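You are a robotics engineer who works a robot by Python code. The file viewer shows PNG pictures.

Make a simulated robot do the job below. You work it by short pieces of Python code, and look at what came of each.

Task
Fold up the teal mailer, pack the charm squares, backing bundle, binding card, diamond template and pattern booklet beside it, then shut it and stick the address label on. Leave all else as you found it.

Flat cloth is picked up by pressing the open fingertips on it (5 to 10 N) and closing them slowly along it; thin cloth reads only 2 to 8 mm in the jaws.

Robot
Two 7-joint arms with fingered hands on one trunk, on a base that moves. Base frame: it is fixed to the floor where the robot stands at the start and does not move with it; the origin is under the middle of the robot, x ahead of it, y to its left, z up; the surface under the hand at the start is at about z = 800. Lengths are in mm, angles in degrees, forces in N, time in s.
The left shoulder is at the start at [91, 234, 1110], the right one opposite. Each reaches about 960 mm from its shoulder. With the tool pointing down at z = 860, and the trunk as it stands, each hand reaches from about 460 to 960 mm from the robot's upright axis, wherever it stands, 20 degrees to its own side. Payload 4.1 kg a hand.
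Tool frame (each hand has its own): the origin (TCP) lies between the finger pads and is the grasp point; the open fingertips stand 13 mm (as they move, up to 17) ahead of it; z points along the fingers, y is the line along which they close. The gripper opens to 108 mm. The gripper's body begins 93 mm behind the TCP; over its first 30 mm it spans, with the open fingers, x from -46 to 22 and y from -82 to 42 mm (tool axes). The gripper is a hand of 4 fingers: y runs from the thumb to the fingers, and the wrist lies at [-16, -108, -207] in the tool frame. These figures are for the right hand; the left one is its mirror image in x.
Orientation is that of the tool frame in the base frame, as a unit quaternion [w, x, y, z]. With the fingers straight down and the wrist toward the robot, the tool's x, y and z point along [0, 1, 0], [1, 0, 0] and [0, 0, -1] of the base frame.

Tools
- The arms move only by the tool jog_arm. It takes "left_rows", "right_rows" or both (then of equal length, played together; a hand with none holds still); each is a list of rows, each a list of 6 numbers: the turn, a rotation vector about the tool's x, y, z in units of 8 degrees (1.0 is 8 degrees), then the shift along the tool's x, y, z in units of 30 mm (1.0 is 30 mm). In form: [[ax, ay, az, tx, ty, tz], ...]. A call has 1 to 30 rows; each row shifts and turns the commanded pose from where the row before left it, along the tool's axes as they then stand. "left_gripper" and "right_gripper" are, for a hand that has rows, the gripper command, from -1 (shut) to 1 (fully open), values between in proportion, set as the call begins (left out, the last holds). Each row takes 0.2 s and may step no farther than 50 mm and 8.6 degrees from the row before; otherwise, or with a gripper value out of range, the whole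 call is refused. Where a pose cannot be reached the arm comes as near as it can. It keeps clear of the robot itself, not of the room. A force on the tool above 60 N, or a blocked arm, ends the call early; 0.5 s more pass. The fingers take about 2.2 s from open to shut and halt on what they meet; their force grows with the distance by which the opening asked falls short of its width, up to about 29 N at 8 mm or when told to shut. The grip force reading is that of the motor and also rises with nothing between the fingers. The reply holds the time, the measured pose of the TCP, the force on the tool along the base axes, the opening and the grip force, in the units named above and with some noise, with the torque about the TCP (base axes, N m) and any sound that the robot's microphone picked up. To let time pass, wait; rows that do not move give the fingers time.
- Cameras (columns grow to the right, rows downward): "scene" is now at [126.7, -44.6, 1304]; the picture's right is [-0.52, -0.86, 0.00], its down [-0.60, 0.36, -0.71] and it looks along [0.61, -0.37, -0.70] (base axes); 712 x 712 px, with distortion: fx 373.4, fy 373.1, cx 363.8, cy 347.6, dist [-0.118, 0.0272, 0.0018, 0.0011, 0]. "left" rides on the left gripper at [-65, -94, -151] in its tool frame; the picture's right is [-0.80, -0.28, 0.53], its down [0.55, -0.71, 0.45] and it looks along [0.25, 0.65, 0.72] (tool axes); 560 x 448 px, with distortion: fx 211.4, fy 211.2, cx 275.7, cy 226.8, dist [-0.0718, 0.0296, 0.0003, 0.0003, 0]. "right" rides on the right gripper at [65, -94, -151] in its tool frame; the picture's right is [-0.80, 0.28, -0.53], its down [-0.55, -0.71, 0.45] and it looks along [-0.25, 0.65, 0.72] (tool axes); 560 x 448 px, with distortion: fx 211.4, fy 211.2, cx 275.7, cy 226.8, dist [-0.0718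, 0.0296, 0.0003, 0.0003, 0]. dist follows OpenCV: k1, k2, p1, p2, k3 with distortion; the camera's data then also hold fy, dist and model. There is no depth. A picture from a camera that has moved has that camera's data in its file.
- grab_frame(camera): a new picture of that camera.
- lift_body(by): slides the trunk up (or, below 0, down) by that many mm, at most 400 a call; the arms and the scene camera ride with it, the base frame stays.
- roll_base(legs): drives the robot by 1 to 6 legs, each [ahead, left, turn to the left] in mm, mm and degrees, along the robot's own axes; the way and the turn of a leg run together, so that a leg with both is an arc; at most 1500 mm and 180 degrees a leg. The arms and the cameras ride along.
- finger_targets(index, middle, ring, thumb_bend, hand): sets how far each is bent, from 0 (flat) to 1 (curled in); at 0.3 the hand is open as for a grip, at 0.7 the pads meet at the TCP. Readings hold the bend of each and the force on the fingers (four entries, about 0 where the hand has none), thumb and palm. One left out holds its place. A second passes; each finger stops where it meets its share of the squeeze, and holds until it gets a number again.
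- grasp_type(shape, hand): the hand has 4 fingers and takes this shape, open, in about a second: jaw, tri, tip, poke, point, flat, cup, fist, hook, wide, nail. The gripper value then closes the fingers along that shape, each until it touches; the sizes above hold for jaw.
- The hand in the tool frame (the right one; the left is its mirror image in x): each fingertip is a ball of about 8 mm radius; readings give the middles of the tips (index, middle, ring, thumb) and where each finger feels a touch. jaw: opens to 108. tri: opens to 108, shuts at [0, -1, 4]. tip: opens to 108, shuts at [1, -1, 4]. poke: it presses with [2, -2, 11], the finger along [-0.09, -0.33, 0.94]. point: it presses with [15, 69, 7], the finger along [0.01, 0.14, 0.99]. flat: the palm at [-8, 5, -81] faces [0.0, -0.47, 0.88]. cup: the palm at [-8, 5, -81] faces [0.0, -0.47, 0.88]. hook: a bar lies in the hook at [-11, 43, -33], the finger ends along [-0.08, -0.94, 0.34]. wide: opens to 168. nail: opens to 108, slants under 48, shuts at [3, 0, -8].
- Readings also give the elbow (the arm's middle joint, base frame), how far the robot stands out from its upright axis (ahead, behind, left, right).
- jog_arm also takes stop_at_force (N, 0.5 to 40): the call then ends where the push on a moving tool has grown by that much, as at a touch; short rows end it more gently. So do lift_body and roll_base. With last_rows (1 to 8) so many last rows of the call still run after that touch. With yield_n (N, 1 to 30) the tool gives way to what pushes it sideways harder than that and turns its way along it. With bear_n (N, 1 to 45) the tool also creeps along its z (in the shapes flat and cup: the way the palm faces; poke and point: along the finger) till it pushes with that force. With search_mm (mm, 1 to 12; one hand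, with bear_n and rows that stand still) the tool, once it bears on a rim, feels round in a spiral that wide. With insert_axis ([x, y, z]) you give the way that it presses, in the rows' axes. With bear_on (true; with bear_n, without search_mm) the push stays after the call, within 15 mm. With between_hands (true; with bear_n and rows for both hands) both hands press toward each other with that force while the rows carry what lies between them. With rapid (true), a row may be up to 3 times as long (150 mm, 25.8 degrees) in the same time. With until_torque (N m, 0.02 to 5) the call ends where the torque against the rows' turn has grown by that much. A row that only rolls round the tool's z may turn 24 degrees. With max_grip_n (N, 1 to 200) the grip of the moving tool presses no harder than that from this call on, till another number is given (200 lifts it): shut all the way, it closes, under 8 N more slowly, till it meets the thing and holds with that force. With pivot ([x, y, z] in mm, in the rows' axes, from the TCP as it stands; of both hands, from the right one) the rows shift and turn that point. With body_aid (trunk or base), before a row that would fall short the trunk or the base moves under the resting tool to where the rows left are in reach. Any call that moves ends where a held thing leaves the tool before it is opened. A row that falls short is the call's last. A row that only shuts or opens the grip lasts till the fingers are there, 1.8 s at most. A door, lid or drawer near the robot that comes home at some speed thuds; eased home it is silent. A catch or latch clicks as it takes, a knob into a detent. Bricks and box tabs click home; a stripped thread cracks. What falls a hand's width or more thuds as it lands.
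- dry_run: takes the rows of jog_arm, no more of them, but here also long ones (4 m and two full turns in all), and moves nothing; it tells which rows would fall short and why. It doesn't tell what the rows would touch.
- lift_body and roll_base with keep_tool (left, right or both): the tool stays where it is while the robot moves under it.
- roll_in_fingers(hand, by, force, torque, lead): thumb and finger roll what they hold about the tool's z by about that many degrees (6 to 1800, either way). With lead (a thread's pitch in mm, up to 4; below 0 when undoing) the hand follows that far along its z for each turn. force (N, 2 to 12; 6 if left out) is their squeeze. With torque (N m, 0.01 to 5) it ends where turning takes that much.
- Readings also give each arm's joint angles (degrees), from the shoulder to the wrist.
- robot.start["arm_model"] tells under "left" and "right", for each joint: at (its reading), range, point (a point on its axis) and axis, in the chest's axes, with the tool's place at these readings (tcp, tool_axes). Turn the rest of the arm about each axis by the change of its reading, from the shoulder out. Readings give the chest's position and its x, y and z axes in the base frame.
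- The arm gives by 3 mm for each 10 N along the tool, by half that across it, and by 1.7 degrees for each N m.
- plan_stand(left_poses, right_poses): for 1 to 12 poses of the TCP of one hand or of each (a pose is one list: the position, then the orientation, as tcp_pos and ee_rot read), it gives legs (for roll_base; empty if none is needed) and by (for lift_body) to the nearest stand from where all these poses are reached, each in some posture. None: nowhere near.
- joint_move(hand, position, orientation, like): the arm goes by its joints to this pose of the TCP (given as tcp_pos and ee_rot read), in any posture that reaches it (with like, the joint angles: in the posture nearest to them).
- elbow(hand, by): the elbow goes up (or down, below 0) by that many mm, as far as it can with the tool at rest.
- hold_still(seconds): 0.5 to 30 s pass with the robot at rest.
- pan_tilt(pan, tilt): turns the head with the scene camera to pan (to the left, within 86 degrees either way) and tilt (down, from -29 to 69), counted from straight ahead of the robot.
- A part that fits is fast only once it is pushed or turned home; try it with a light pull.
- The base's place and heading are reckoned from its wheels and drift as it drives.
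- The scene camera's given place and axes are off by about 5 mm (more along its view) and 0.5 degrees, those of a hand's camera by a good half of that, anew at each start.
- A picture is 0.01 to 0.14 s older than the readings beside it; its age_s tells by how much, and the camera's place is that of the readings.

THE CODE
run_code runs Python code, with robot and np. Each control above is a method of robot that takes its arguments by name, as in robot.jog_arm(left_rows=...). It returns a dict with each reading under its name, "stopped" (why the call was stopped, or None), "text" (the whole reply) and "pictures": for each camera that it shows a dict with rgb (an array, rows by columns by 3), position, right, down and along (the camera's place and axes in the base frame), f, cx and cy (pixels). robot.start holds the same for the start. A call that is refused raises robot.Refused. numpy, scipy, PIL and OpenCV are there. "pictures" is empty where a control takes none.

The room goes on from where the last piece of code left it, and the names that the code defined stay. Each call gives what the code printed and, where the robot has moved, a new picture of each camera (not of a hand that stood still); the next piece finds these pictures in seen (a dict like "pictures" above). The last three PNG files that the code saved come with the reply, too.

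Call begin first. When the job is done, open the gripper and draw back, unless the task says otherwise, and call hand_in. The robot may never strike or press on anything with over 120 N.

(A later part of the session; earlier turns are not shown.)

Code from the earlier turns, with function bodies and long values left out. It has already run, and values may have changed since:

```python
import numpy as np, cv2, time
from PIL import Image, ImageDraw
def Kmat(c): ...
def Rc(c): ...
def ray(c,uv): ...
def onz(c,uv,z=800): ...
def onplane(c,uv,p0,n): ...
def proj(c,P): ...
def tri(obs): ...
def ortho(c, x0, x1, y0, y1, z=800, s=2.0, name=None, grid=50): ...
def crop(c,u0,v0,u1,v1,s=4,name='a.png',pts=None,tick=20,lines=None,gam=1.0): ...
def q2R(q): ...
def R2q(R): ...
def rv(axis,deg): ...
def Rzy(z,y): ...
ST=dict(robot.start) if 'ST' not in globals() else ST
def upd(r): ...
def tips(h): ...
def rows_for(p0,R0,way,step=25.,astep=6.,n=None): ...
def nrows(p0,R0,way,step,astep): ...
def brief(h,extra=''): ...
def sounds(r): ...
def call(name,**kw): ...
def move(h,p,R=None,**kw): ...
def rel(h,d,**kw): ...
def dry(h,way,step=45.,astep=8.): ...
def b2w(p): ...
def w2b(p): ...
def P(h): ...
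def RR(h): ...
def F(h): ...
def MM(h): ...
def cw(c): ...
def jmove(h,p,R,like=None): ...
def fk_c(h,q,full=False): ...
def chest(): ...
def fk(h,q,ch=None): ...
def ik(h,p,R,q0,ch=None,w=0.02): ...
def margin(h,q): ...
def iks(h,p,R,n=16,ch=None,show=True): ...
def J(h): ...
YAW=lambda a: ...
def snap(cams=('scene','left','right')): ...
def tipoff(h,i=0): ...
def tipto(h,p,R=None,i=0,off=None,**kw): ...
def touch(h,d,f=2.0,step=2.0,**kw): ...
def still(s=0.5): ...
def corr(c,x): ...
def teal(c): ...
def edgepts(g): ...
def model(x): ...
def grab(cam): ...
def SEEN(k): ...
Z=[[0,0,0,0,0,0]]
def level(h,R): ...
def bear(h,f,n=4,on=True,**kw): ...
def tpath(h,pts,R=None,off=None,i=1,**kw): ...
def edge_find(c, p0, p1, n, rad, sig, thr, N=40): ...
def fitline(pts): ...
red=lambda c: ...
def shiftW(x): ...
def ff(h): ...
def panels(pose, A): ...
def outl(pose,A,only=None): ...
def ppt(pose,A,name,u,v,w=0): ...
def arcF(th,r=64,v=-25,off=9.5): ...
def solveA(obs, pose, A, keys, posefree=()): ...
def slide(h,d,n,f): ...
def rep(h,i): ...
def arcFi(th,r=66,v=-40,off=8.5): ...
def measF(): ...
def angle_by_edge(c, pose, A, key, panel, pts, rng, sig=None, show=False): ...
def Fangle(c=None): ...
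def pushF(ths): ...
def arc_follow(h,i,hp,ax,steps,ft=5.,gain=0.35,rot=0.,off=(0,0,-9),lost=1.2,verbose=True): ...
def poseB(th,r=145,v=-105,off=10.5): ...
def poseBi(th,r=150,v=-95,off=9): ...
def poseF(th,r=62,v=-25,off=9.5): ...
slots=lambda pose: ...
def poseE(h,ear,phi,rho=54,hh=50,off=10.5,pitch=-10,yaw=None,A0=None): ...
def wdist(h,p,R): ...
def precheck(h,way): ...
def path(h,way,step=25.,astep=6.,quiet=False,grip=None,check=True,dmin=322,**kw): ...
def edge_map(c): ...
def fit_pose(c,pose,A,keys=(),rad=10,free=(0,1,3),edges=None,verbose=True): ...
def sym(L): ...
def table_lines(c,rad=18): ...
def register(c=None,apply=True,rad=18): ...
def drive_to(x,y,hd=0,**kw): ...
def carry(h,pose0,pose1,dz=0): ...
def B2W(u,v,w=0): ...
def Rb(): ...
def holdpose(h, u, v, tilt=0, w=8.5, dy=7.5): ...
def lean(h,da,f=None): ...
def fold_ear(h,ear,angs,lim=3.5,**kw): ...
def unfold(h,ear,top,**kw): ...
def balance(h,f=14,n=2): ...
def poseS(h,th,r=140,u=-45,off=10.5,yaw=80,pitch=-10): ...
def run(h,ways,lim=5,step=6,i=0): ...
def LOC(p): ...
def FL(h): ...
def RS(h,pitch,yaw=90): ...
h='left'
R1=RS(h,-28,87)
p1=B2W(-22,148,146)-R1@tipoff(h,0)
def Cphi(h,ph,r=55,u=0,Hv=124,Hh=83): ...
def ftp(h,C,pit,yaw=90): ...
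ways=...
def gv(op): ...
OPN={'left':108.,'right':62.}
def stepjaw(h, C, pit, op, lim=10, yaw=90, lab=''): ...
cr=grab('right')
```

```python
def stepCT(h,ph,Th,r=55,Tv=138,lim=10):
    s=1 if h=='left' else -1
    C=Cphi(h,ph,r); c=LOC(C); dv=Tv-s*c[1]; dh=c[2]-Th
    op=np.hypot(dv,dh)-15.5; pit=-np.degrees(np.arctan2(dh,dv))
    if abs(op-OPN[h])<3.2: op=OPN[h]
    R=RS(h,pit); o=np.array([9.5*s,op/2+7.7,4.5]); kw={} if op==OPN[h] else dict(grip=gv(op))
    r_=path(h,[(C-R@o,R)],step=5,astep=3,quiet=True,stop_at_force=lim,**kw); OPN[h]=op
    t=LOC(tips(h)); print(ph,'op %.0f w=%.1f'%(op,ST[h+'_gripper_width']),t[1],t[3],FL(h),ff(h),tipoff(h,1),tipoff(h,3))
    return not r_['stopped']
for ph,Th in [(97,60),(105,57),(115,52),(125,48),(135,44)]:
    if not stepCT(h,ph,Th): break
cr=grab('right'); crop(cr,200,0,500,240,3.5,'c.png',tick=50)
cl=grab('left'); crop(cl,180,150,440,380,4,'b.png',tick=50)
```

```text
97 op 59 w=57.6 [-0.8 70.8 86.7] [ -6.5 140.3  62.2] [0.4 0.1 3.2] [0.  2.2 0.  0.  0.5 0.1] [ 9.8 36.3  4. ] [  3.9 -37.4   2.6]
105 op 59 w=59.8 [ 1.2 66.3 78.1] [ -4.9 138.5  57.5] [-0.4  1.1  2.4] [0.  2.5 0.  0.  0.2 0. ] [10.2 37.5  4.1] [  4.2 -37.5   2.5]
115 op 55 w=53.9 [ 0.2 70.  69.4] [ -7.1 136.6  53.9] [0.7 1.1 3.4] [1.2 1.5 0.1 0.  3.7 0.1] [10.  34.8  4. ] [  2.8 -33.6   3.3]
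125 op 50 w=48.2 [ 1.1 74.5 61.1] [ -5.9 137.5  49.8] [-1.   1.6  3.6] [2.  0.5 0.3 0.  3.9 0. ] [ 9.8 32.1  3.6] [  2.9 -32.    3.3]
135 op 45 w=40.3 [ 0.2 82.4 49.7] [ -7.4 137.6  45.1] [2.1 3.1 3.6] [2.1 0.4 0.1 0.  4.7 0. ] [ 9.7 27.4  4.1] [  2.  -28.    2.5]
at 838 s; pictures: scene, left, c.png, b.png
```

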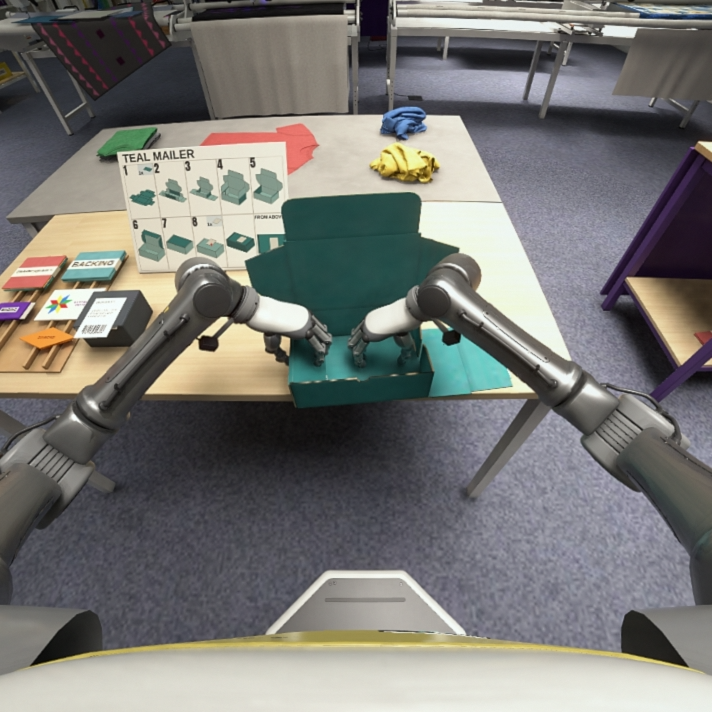

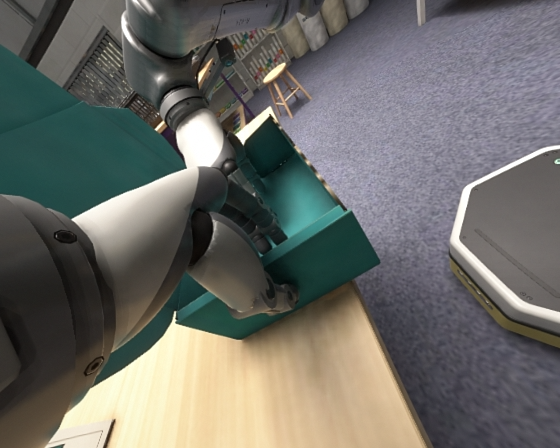

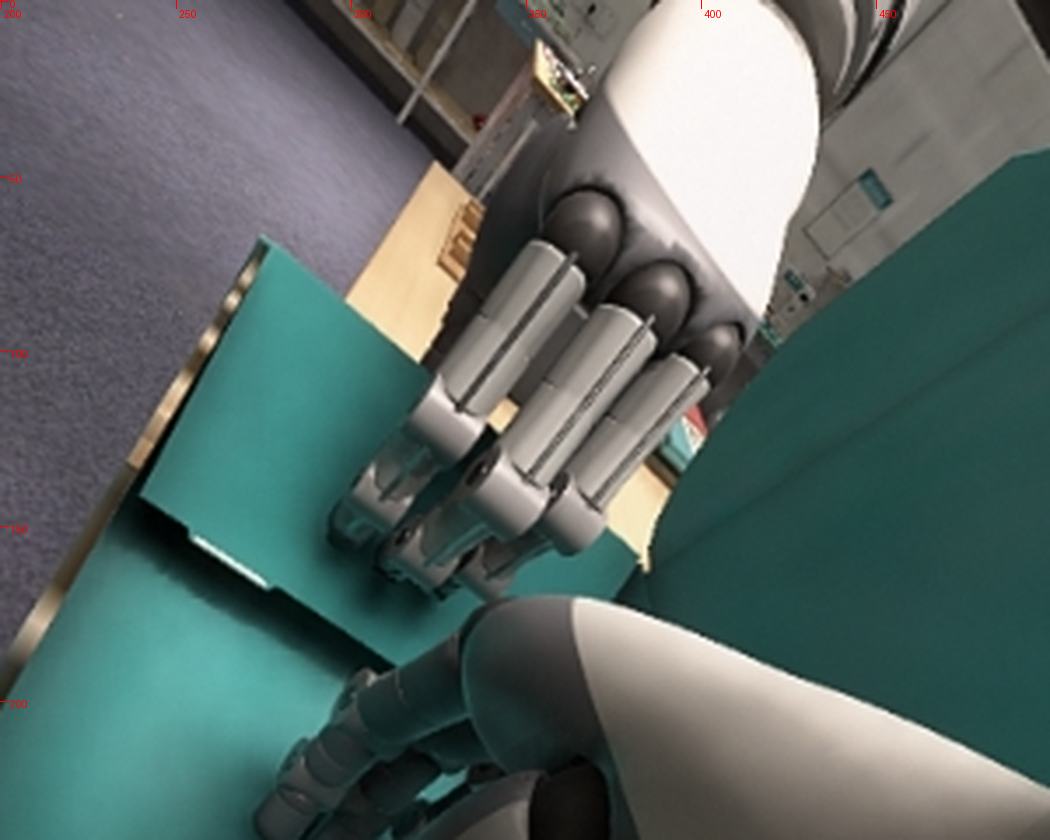

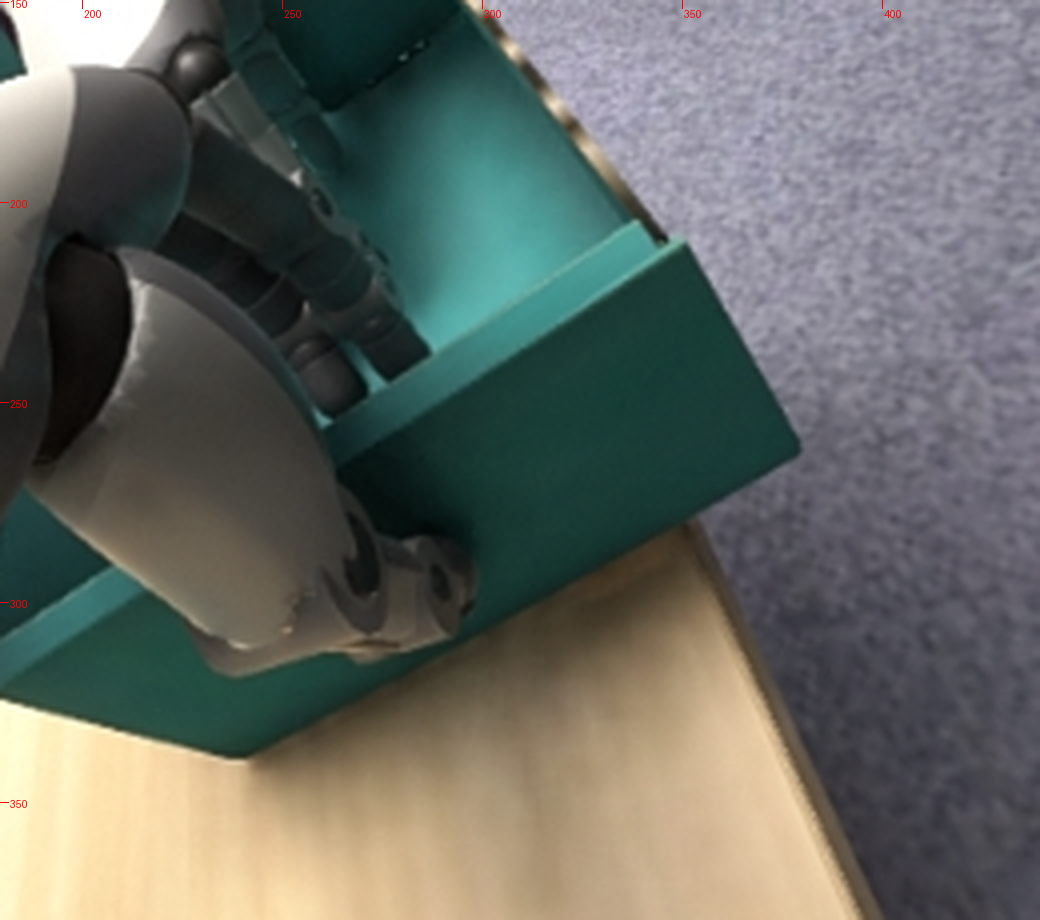

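```python
for ph,Th in [(145,40),(153,37),(161,34),(168,32)]:
    if not stepCT(h,ph,Th,r=54,Tv=139): break
cr=grab('right'); crop(cr,200,40,440,240,4.5,'c.png',tick=50)
cl=grab('left'); crop(cl,180,150,440,380,4,'b.png',tick=50)
```

```text
145 op 39 w=36.5 [ 0.4 83.3 46.2] [ -7.  136.8  41.8] [0.9 2.4 2.6] [1.7 0.5 0.1 0.1 4.4 0.1] [10.1 26.3  3.7] [  2.5 -27.4   3.6]
153 op 33 w=32.2 [ 0.9 94.1 38.2] [ -8.4 137.4  37.3] [0.6 3.5 2.6] [1.8 0.4 0.  0.  5.8 0. ] [10.1 22.3  3.4] [  0.8 -21.    2.2]
161 op 27 w=28.1 [-1.2 98.  38.1] [-10.7 135.8  37. ] [-0.4  3.7  2.4] [1.7 0.6 0.1 0.  5.8 0. ] [10.1 19.4  2.4] [  0.6 -18.4   2.4]
168 op 21 w=24.3 [  1.  105.2  34.5] [ -8.2 138.1  34.7] [-1.8  4.3  4.7] [1.9 0.2 0.  0.  5.6 0. ] [ 9.5 16.6  2.8] [  0.3 -16.3   2.3]
at 841 s; pictures: scene, left, c.png, b.png
```

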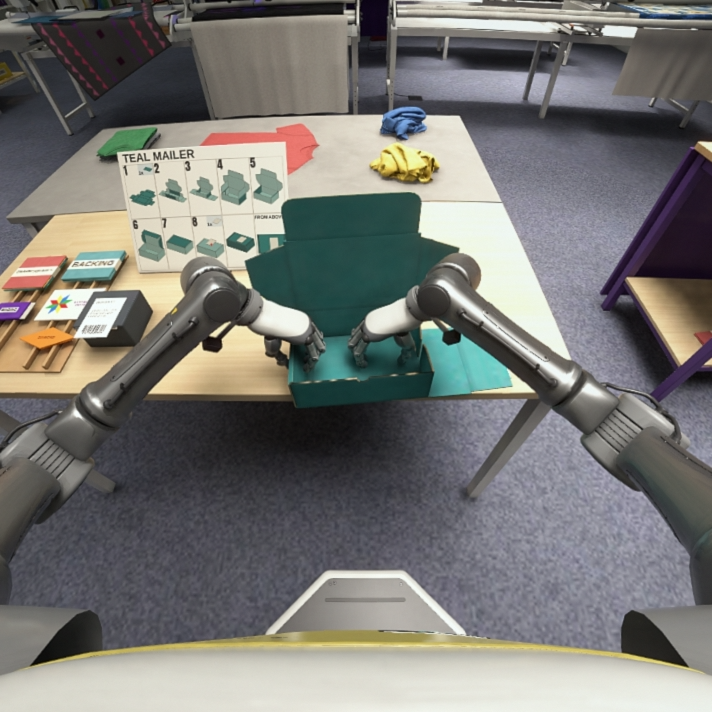

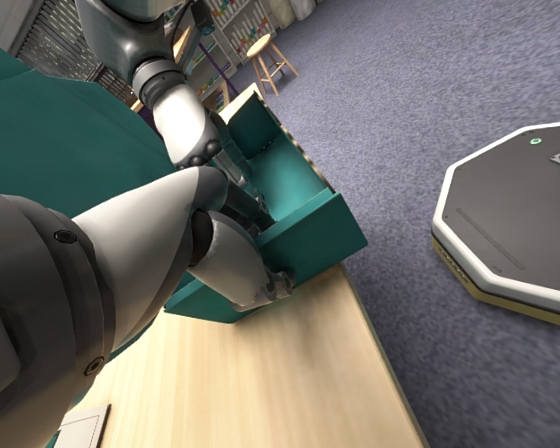

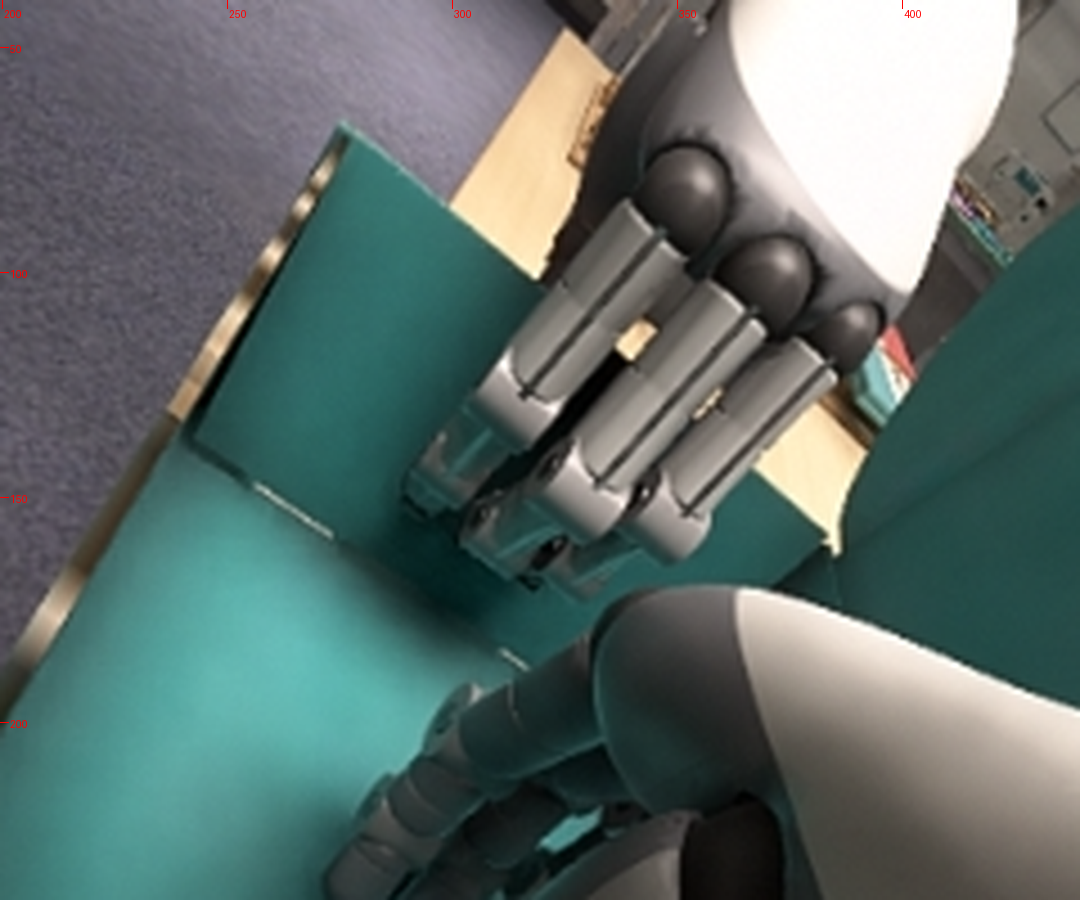

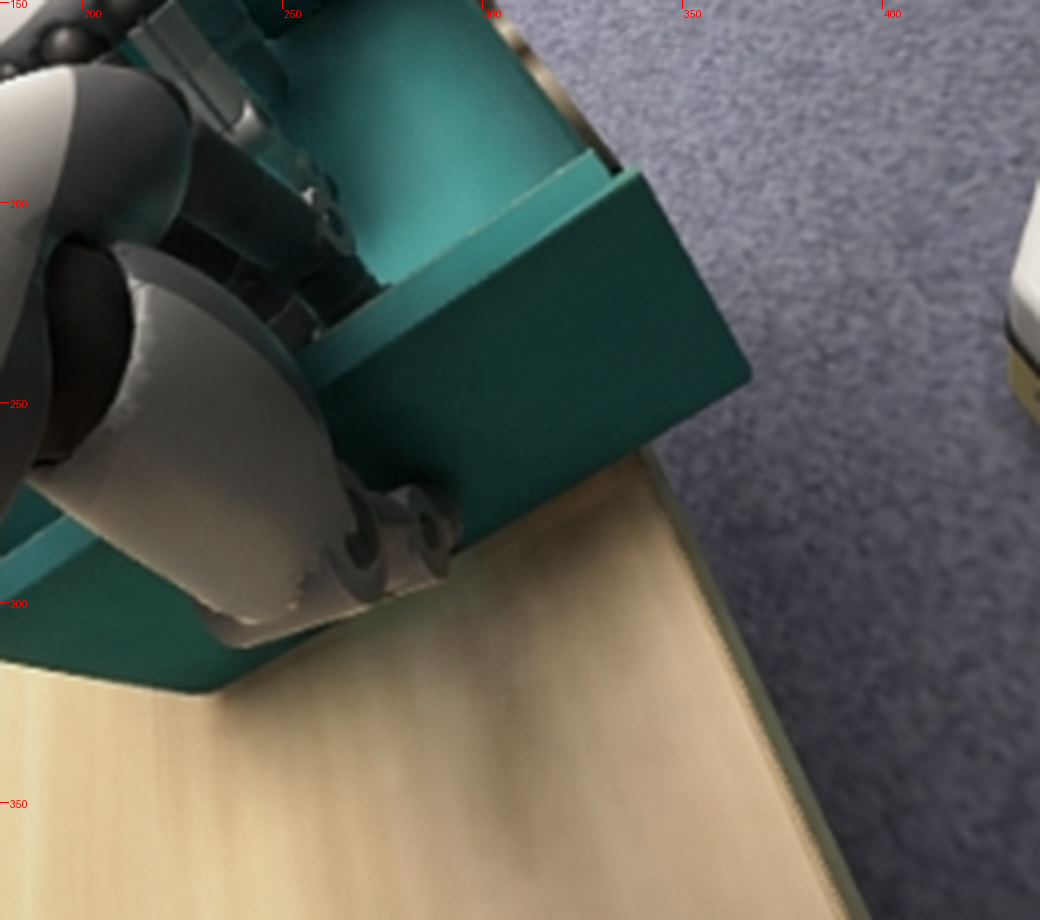

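```python
R=RS(h,0)
r=path(h,[(B2W(-9,124.5,35),R)],step=2,astep=3,grip=gv(15),stop_at_force=10); print(LOC(tips(h)))
r=call('jog_arm',left_rows=Z*4,left_gripper=-1,max_grip_n=12); brief(h); print(LOC(tips(h))); print(r['text'])
cr=grab('right'); crop(cr,200,40,440,240,4.5,'c.png',tick=50)
```

```text
L t=842.0 p=[490.4 128.4 836.9] F=[0.1 3.  4. ] w=22.1 ff=[1.7 0.2 0.1 0.  5.1 0.1] J=[ 29  36 -32 110  69 -79 -34] err=[ 1.1 -1.2 -0.1] 0.4deg
[[-17.3 109.5  30.7]
 [  2.8 108.5  31.9]
 [ 19.8 103.2  34.3]
 [ -8.2 137.2  34. ]]
L t=843.3 p=[489.7 129.4 838.9] F=[-0.3  5.7  2.3] w=18.3 ff=[2.5 0.7 0.  0.  8.  0. ] J=[ 29  36 -32 110  69 -79 -34] 
[[-17.6 112.   34. ]
 [  1.1 111.5  34.6]
 [ 18.6 106.5  36.9]
 [-10.1 136.3  34.6]]
time: 843.3
left_tcp_pos: [245.0, -455.5, 838.9]
left_ee_rot: [-0.001, 0.992, -0.127, 0.003]
left_contact_force: [1.7, 5.4, 2.3]
left_mean force: [1.7, 4.27, 3.64]
left_moment: [-0.01, 0.03, 0.01]
left_gripper_width: 18.3
left_finger_force: 12.3
left_shape: jaw
left_bend: [0.69, 0.67, 0.63, 0.63]
left_finger forces: [2.5, 0.7, 0.0, 0.0, 8.0, 0.0]
left_fingertips: [[-8.9, 12.2, 2.8], [9.8, 12.8, 2.3], [27.3, 17.8, 0.1], [-1.3, -12.1, 2.3]]
left_touch: [[-8.3, 6.0, 2.6], [9.5, 6.0, 3.3], -, [-1.5, -5.9, 2.3]]
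left_joint angles: [29.3, 35.8, -32.4, 110.2, 69.3, -78.6, -33.5]
left_elbow: [90.9, -82.1, 975.7]
right_tcp_pos: [211.1, -621.4, 816.6]
right_ee_rot: [0.003, 0.193, 0.981, 0.003]
right_contact_force: [0.0, -1.9, 15.8]
right_mean force: [0.23, -2.04, 15.04]
right_still pressing with: 15
right_moment: [-0.28, 0.12, 0.08]
right_gripper_width: 60.0
right_finger_force: 0.8
right_shape: jaw
right_bend: [0.49, 0.48, 0.47, 0.48]
right_finger forces: [3.4, 0.9, 0.0, 0.1, 10.7, 0.1]
right_fingertips: [[8.3, 36.0, 3.5], [-10.3, 37.8, 3.9], [-27.3, 39.9, 0.0], [-3.8, -38.8, 3.0]]
right_touch: [[13.3, 38.0, 13.3], [-12.2, 37.2, 12.8], -, [-0.2, -44.3, 11.8]]
right_joint angles: [36.5, 26.6, -40.3, 99.7, 65.9, -74.7, -34.0]
right_elbow: [-138.3, -842.0, 973.2]
left joints allow a turn about the tool's z of: [170.0, -140.0]
trunk travel left (down, up): [-742.0, 198.0]
robot x, y, heading: [-322.6, -382.0, -19.9]
stands out: [645.0, 289.0, 514.0, 444.0]
chest position: [-318.0, -385.6, 1235.7]
chest axes: [[0.9392, -0.3434, -0.0023], [0.3434, 0.9392, -0.0009], [0.0025, 0.0001, 1.0]]
head pan, tilt: [0.0, 52.1]
at 843 s; pictures: scene, left, c.png
```

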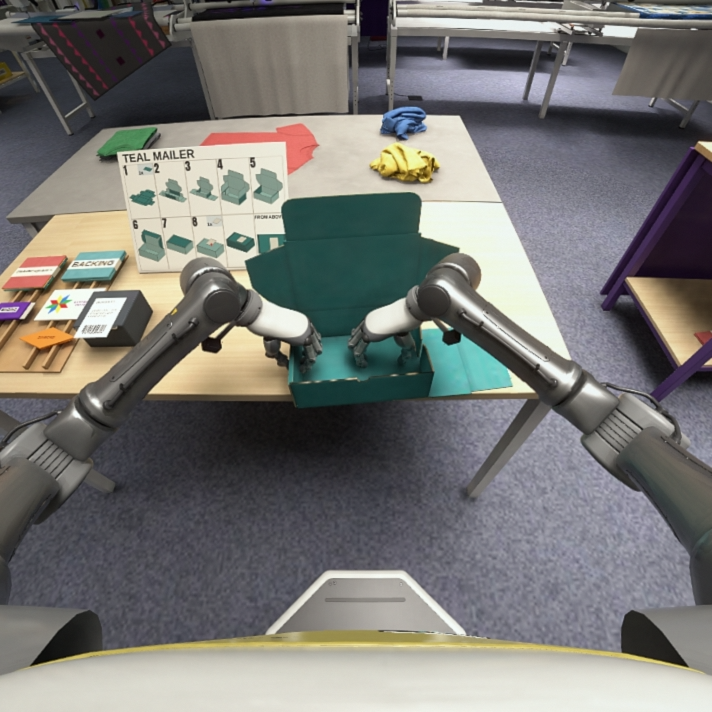

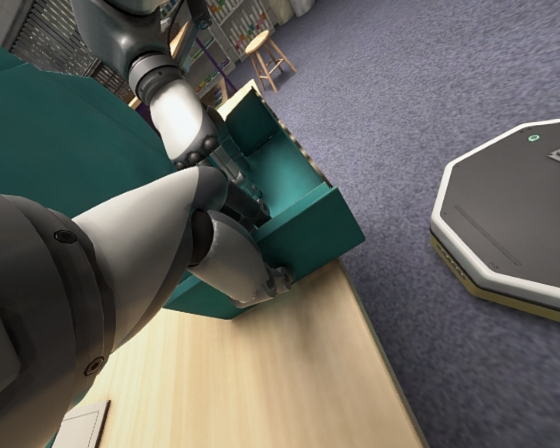

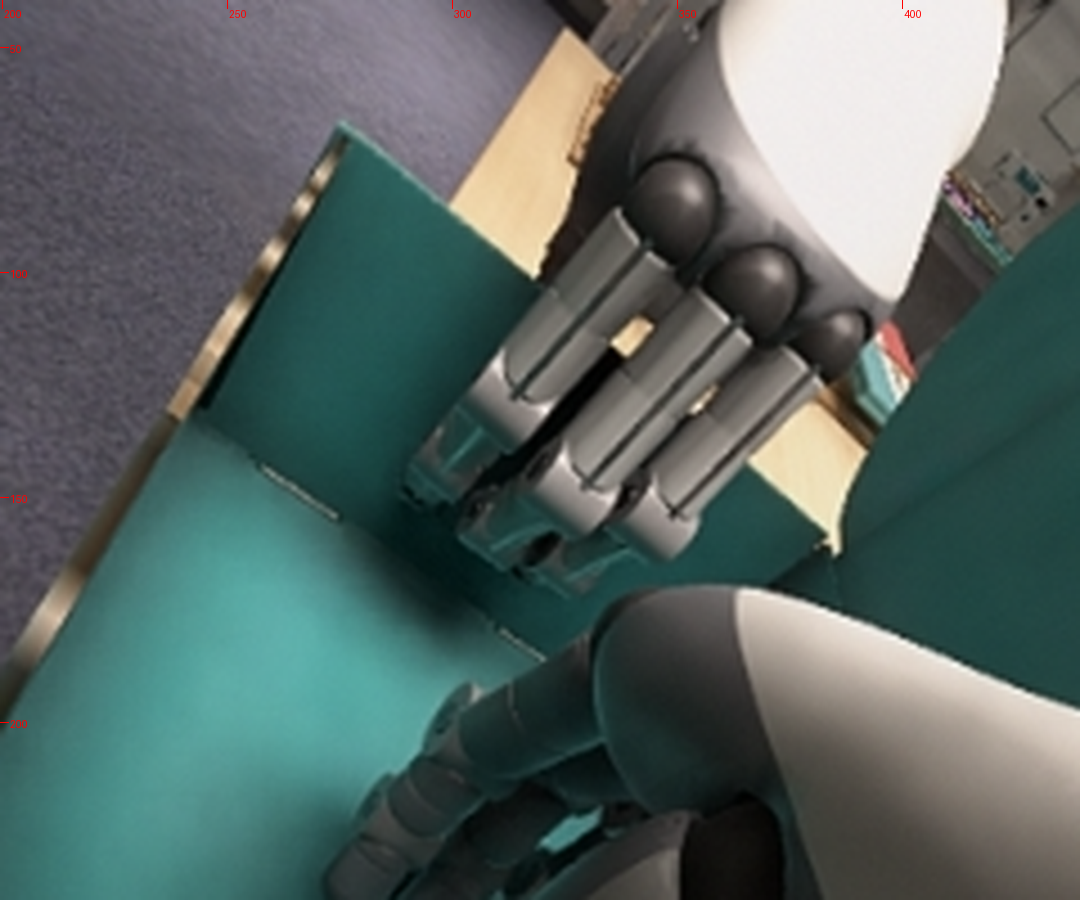

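```python
def tw(h):
    t=ST[h+'_touch']; return t
rel(h,Rb()@[0,2.5,0],step=1.5)
r=call('jog_arm',left_rows=Z*6,left_gripper=-1,max_grip_n=20); brief(h); print(LOC(tips(h)),tw(h))
cr=grab('right'); crop(cr,200,40,440,240,4.5,'c.png',tick=50)
```

```text
L t=844.2 p=[489.1 132.1 837. ] F=[0.2 3.9 1.7] w=14.6 ff=[2.6 0.8 0.1 0.  6.8 0.1] J=[ 29  36 -32 110  70 -79 -34] err=[-0.3  0.2 -1.9] 0.0deg
L t=845.9 p=[489.2 132.  837.2] F=[0.8 2.6 3.3] w=10.7 ff=[ 6.9  4.6  0.4  0.  15.   0. ] J=[ 29  36 -32 110  70 -79 -34] 
[[-17.8 116.   31.9]
 [  0.5 115.9  31.9]
 [ 18.4 115.2  36.4]
 [-10.  137.2  34.7]] [[-9.2, 4.8, 2.6], [9.0, 4.9, 2.7], [27.1, 5.4, -0.7], [-0.8, -3.8, 0.7]]
at 846 s; pictures: scene, left, c.png
```

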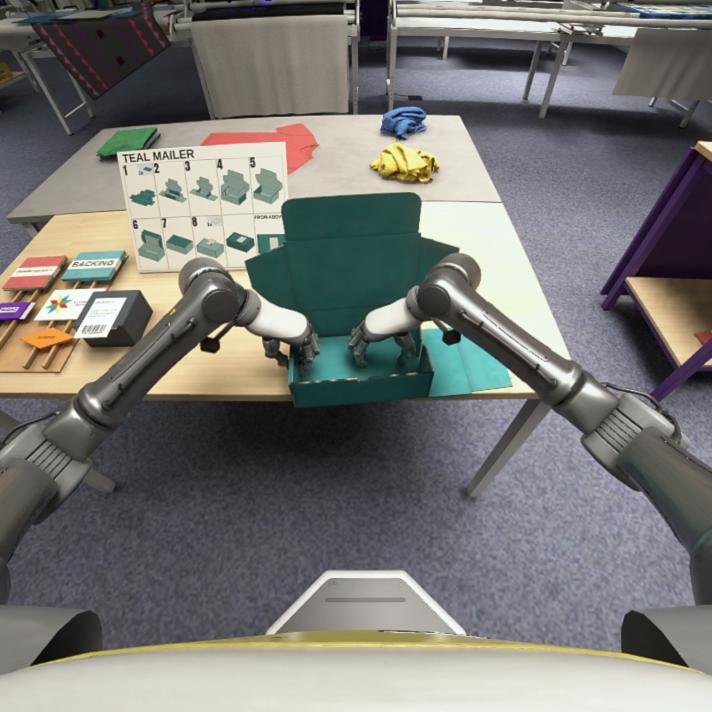

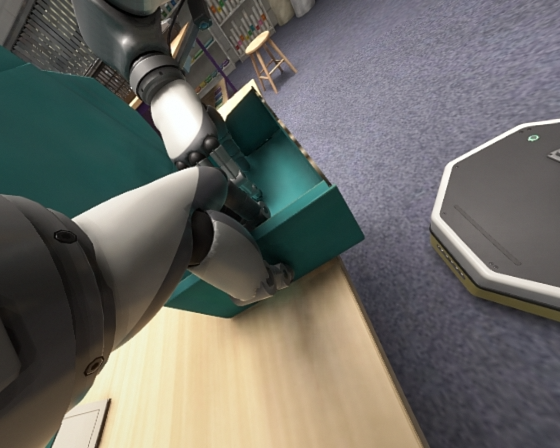

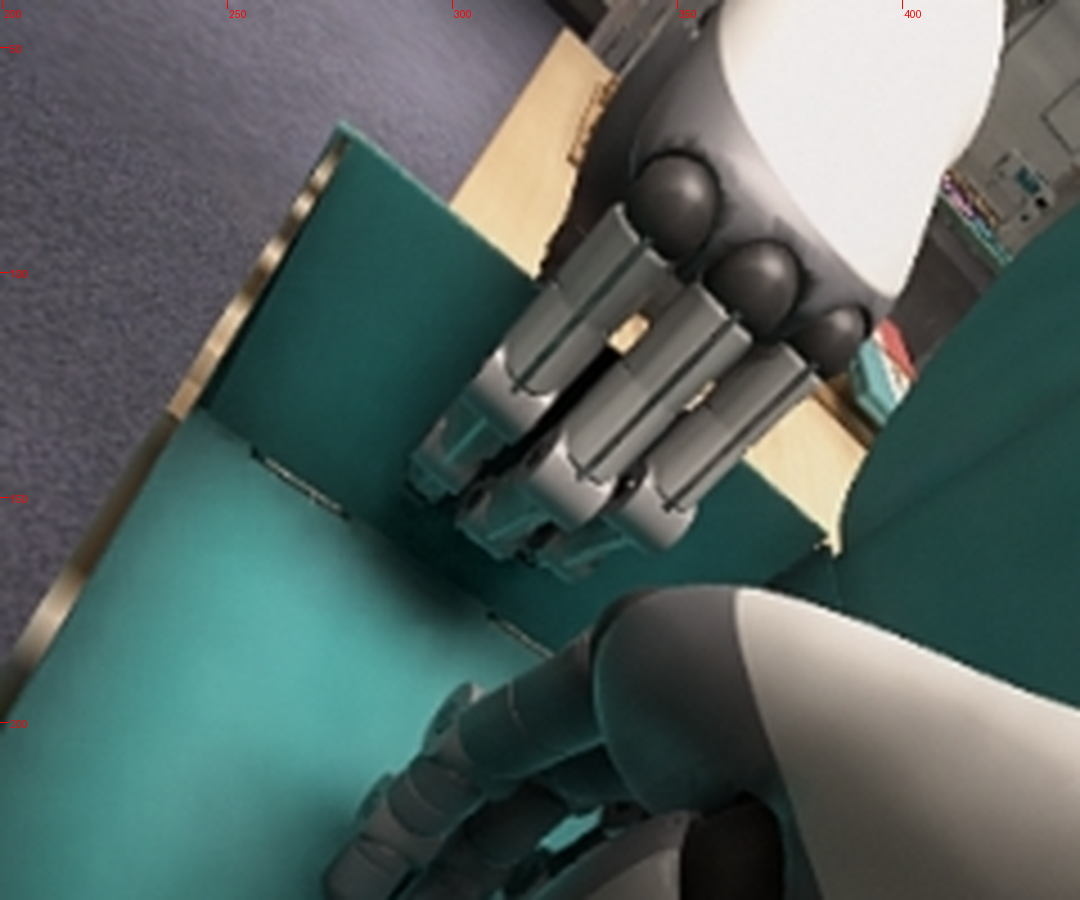

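```python
print([k for k in r.keys()])
still(2.0)
rel(h,Rb()@[0,-3,0],step=1.5,grip=gv(20)); still(1.0); brief(h); print(LOC(tips(h)),tw(h))
cr=grab('right'); crop(cr,200,40,440,240,4.5,'c.png',tick=50)
```

```text
['stopped', 'text', 'time', 'left_tcp_pos', 'left_ee_rot', 'left_contact_force', 'left_mean force', 'left_moment', 'left_gripper_width', 'left_finger_force', 'left_shape', 'left_bend', 'left_finger forces', 'left_fingertips', 'left_touch', 'left_joint angles', 'left_elbow', 'right_tcp_pos', 'right_ee_rot', 'right_contact_force', 'right_mean force', 'right_still pressing with', 'right_moment', 'right_gripper_width', 'right_finger_force', 'right_shape', 'right_bend', 'right_finger forces', 'right_fingertips', 'right_touch', 'right_joint angles', 'right_elbow', "left joints allow a turn about the tool's z of", 'trunk travel left (down, up)', 'robot x, y, heading', 'stands out', 'chest position', 'chest axes', 'head pan, tilt', 'pictures']
L t=848.8 p=[490.1 127.8 835.8] F=[-1.   0.2  1.6] w=18.0 ff=[0.4 0.5 0.  0.  1.6 0.1] J=[ 29  36 -32 110  69 -78 -34] err=[ 0.7 -1.  -1.4] 0.0deg
L t=849.9 p=[490.2 128.1 836.4] F=[ 0.8  2.2 -0.3] w=20.1 ff=[1.3 0.  0.1 0.  4.2 0.1] J=[ 29  36 -32 110  69 -78 -34] 
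[[-16.7 111.5  31.4]
 [  2.1 108.4  31.4]
 [ 17.8 109.4  33.6]
 [ -8.5 136.7  32.5]] [[-7.9, 6.5, 2.6], None, None, [0.4, -6.9, 1.7]]
at 850 s; pictures: scene, left, c.png
```

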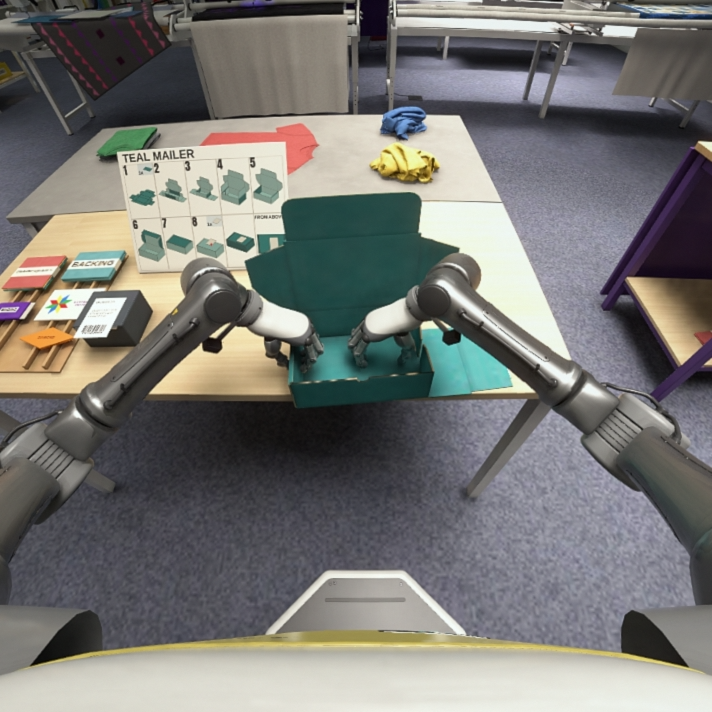

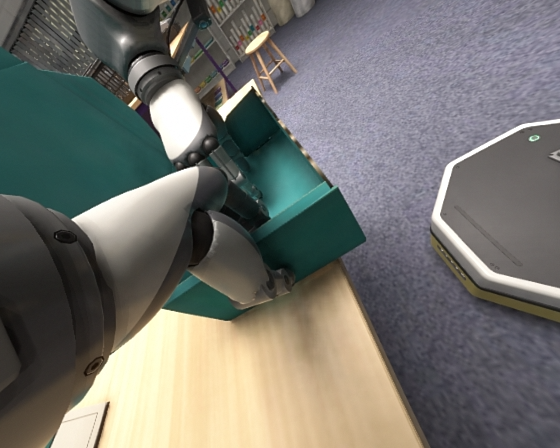

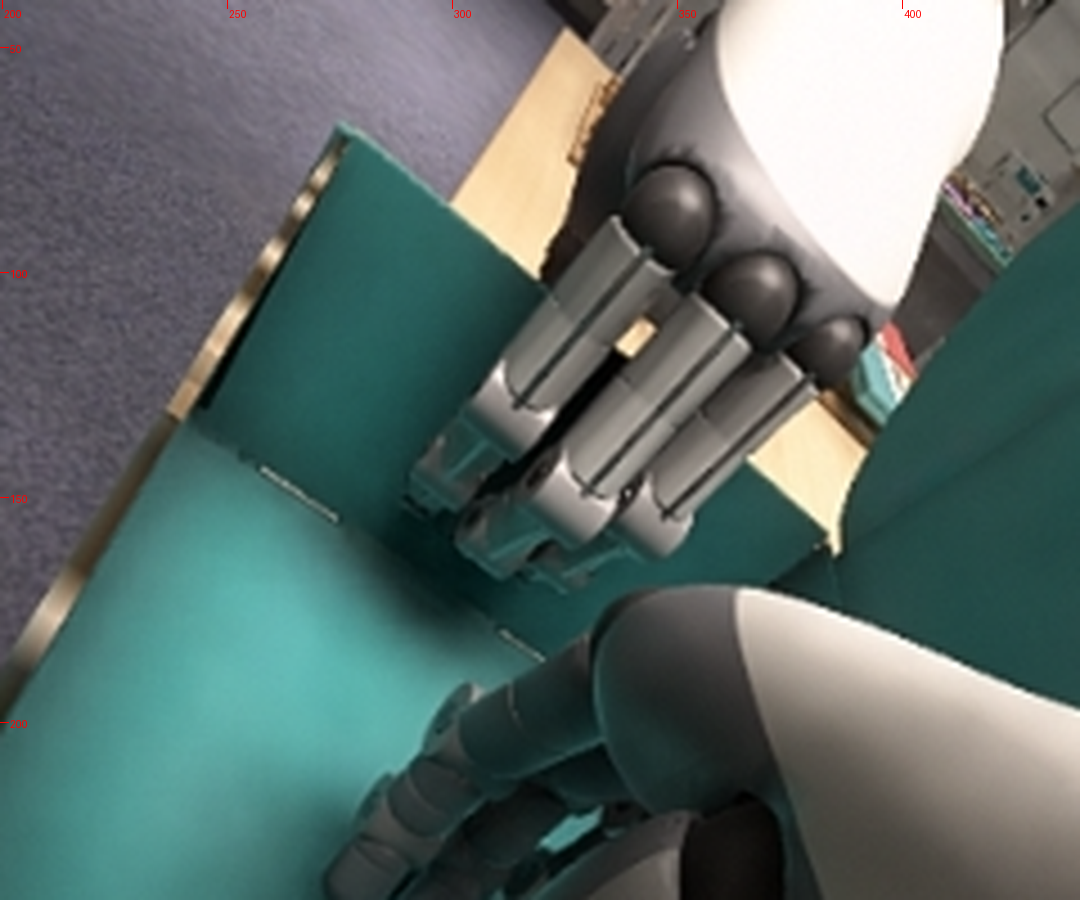

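```python
cr0=cr
rel(h,Rb()@[0,4,0],step=1.5,grip=-1,max_grip_n=20); r=call('jog_arm',left_rows=Z*6); brief(h); print(LOC(tips(h)),tw(h))
def avg(cam,n=4):
    cs_=[grab(cam) for i in range(n)]; c=dict(cs_[0]); c['rgb']=np.mean([x['rgb'] for x in cs_],0).astype(np.uint8); return c
cr=avg('right'); cl=avg('left')
a=crop(cr0,235,120,335,195,9,None,tick=10,gam=0.6); b=crop(cr,235,120,335,195,9,None,tick=10,gam=0.6)
def stack(L,name,horiz=False):
    if horiz:
        I=Image.new('RGB',(sum(i.width for i in L),max(i.height for i in L))); x=0
        for i in L: I.paste(i,(x,0)); x+=i.width
    else:
        I=Image.new('RGB',(max(i.width for i in L),sum(i.height for i in L))); y=0
        for i in L: I.paste(i,(0,y)); y+=i.height
    I.save(name)
stack([a,b],'a.png')
crop(cl,290,165,370,245,12,'b.png',tick=10,gam=0.7)
crop(cr,255,55,315,105,16,'c.png',tick=10,gam=0.7)
```

```text
L t=851.0 p=[489.9 131.3 835.9] F=[ 0.4 -0.6  0.6] w=11.1 ff=[ 9.3  3.7  2.7  0.1 15.2  0. ] J=[ 29  36 -32 110  70 -78 -34] err=[ 0.1 -0.8 -0.5] 0.0deg
L t=852.7 p=[489.8 131.2 836.1] F=[ 2.6 -1.4  0.8] w=9.4 ff=[ 9.5  4.5  2.5  0.1 15.3  0. ] J=[ 29  36 -32 110  70 -78 -34] 
[[-16.7 116.3  30.4]
 [  0.7 116.6  32. ]
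 [ 19.7 116.7  32.9]
 [ -9.2 136.4  32.3]] [[-8.2, 6.2, 4.8], [10.0, 5.5, 3.4], [28.1, 5.1, 0.2], [-0.7, -5.2, 2.4]]
at 853 s; pictures: scene, left, a.png, b.png, c.png
```

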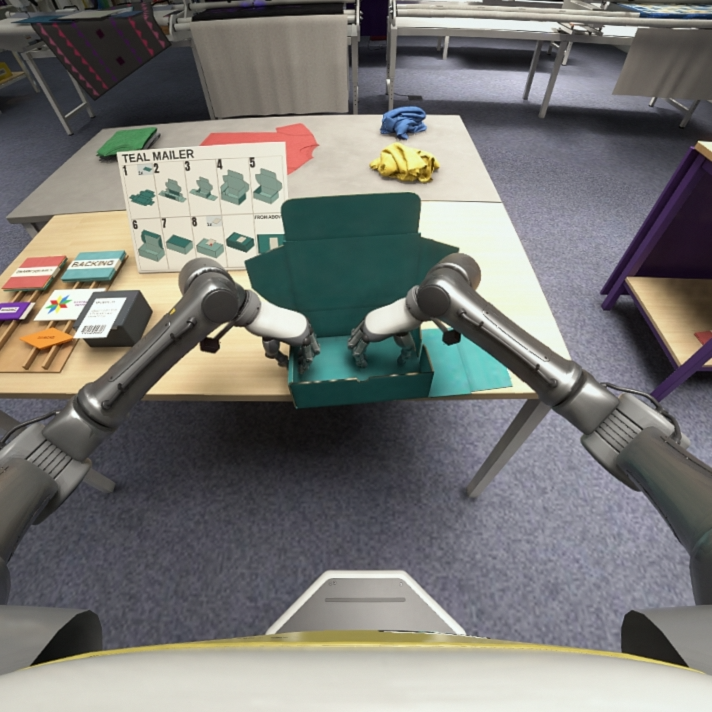

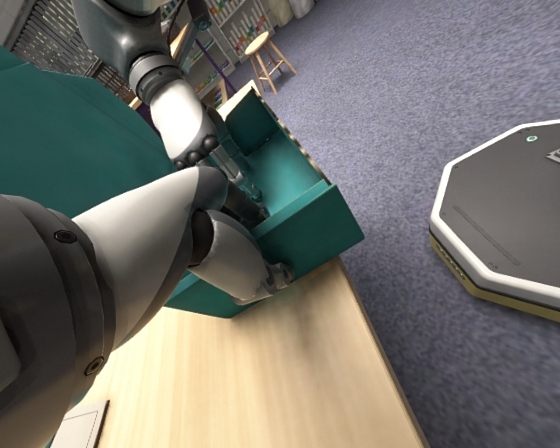

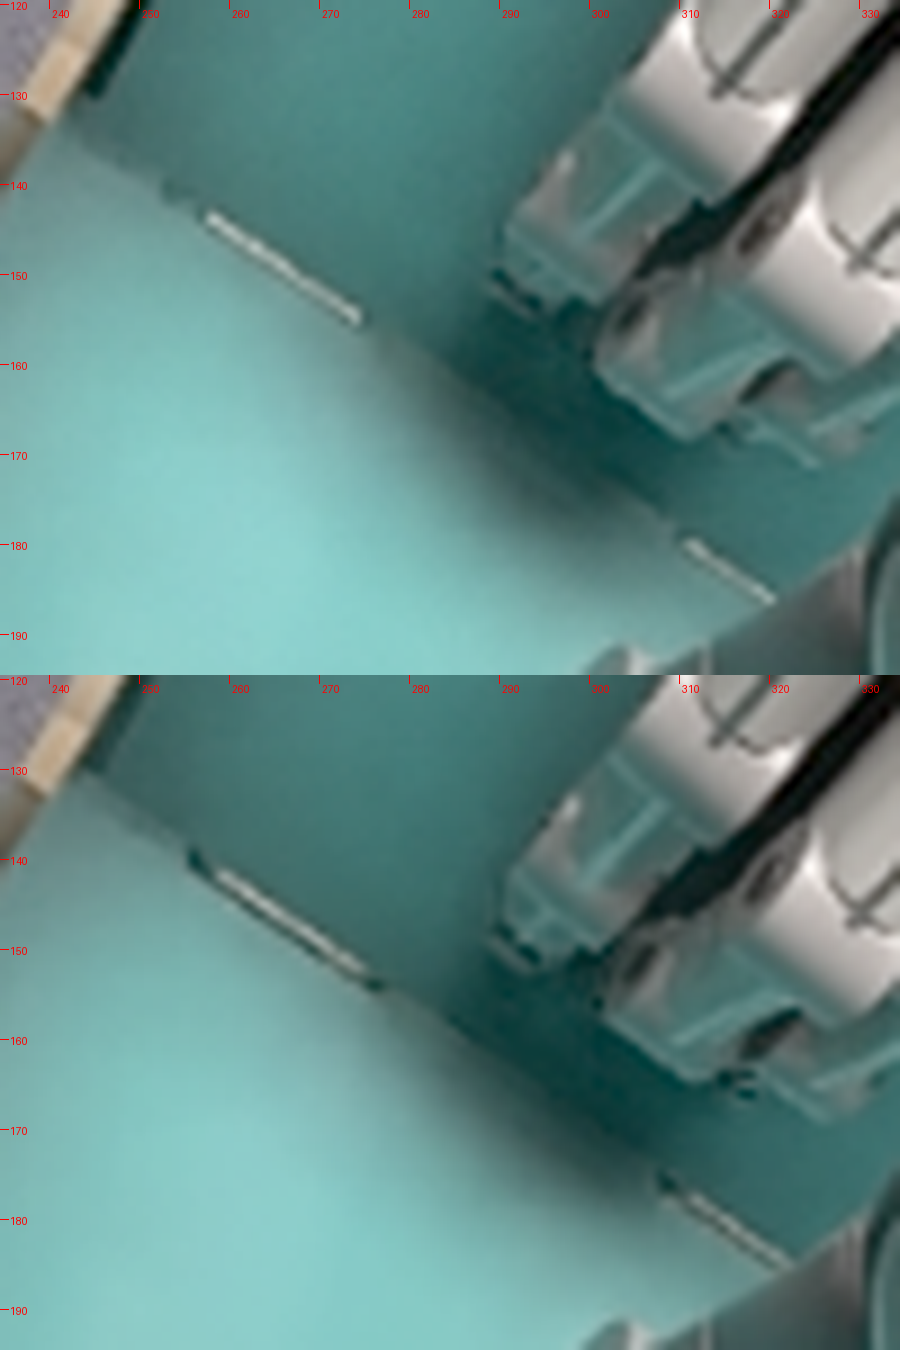

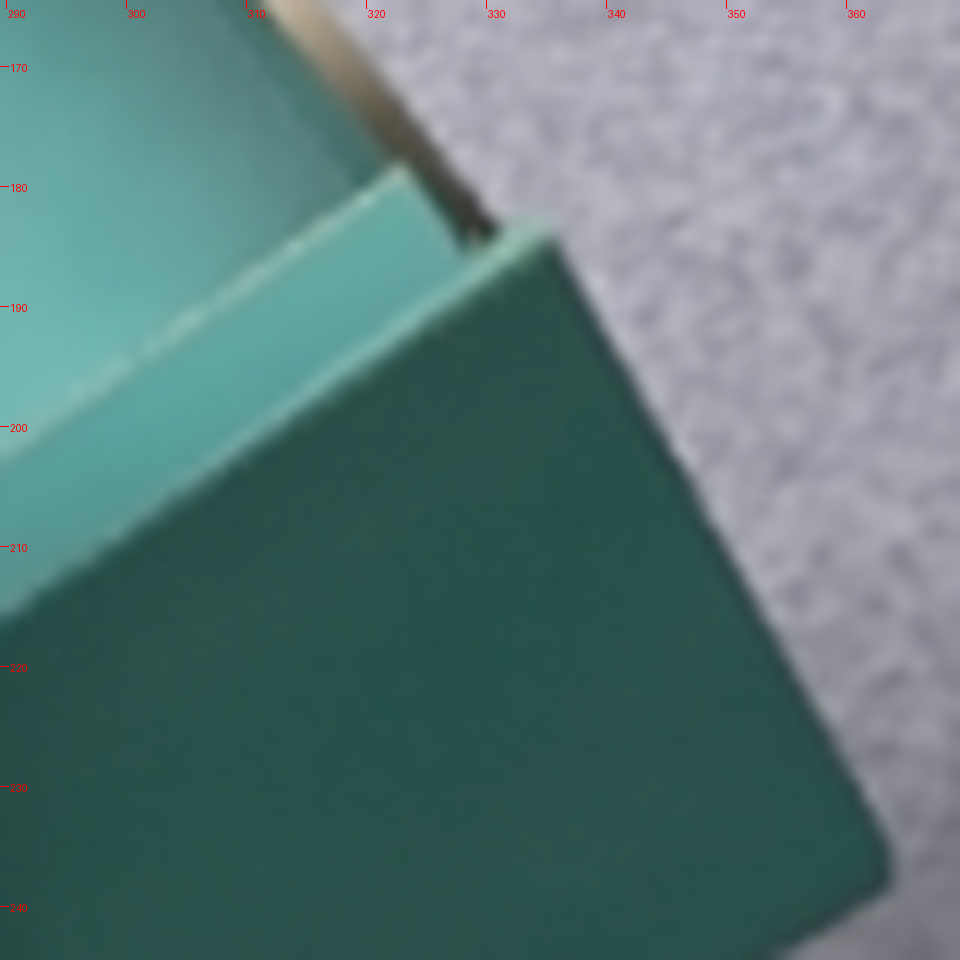

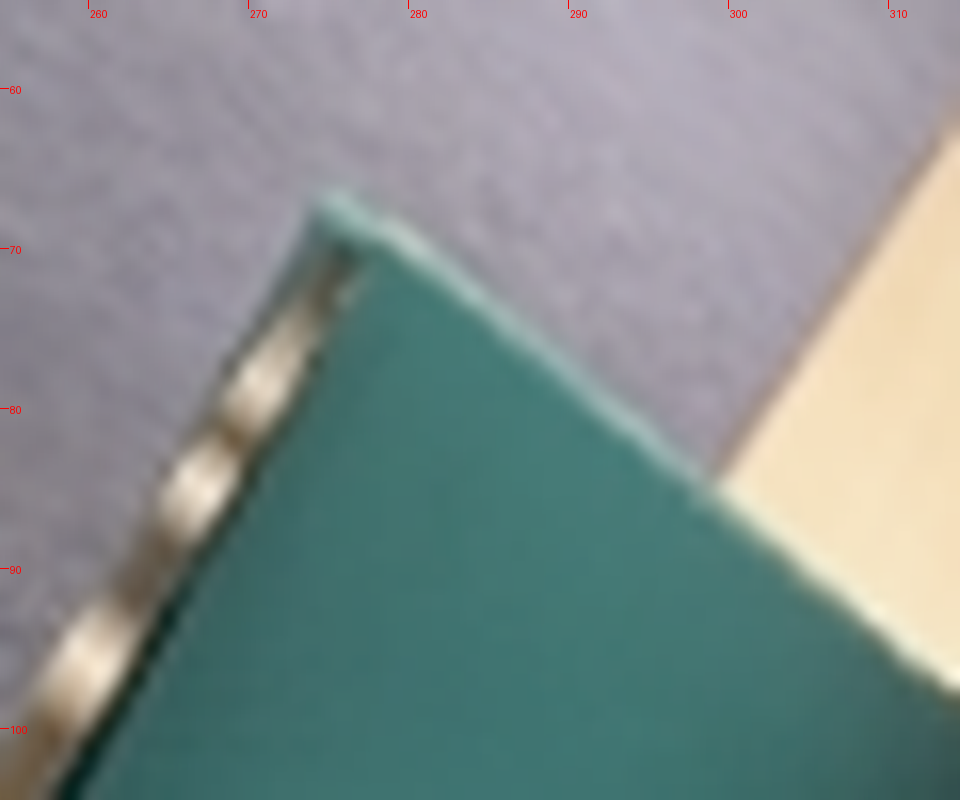

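```python
r=call('jog_arm',left_rows=Z*5,left_gripper=-1,max_grip_n=30); brief(h); print(tw(h))
for k in range(4):
    r=touch(h,[0,0,-3],f=22,step=1); print(tw(h), [l for l in r['text'].split('\n') if 'sound' in l or 'micro' in l])
    if r['stopped']: break
cr2=avg('right')
b2=crop(cr2,235,120,335,195,9,None,tick=10,gam=0.6); stack([b,b2],'a.png')
crop(cr2,255,55,315,105,16,'c.png',tick=10,gam=0.7)
```

```text
L t=854.2 p=[489.9 130.8 837.2] F=[ 4.3 -1.2  1.7] w=6.0 ff=[19.4  7.   3.8  0.  27.9  0. ] J=[ 29  36 -32 110  70 -78 -34] 
[[-14.0, 4.4, 4.3], [8.5, 3.9, 3.0], [27.6, 4.3, 0.8], [-1.4, -4.1, 1.7]]
L t=855.3 p=[489.6 130.8 835.6] F=[-1.1 -0.6  4.3] w=8.8 ff=[17.  10.3  4.2  0.  26.6  0. ] J=[ 29  36 -32 110  70 -78 -35] err=[-0.3 -0.   1.4] 0.0deg
[[-1.9, 4.7, 3.7], [7.8, 5.2, 1.6], [27.0, 4.2, 1.0], [-0.7, -5.6, 1.8]] []
L t=856.4 p=[489.4 130.4 835.1] F=[-3.   0.5 11.3] w=9.2 ff=[17.8 10.2  4.1  0.1 28.1  0. ] J=[ 29  36 -32 110  70 -78 -35] err=[-0.2 -0.4  2.5] 0.0deg
[[-1.4, 4.4, 3.3], [9.3, 5.6, 2.1], [27.5, 2.8, 1.0], [-1.0, -5.6, 1.2]] []
L t=857.5 p=[488.7 131.6 835.6] F=[-0.8  0.5 15.4] w=9.1 ff=[11.1 10.   5.1  0.  26.6  0. ] J=[ 29  36 -32 110  70 -78 -35] err=[-0.6  1.2  3.5] 0.0deg
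[[-7.9, 3.5, 4.2], [9.9, 4.4, 1.8], [28.5, 4.1, -0.5], [-1.0, -4.7, 1.0]] []
L t=858.6 p=[489.7 131.1 834.1] F=[-2.8  3.7 23.9] w=8.6 ff=[14.5  8.5  4.8  0.  31.3  0. ] J=[ 29  36 -32 109  70 -78 -35] err=[ 0.9 -0.5  1.5] 0.0deg
[[-10.1, 3.7, 2.7], [9.3, 3.6, 2.4], [27.2, 3.7, -0.1], [0.1, -5.3, 0.7]] []
at 859 s; pictures: scene, a.png, c.png
```

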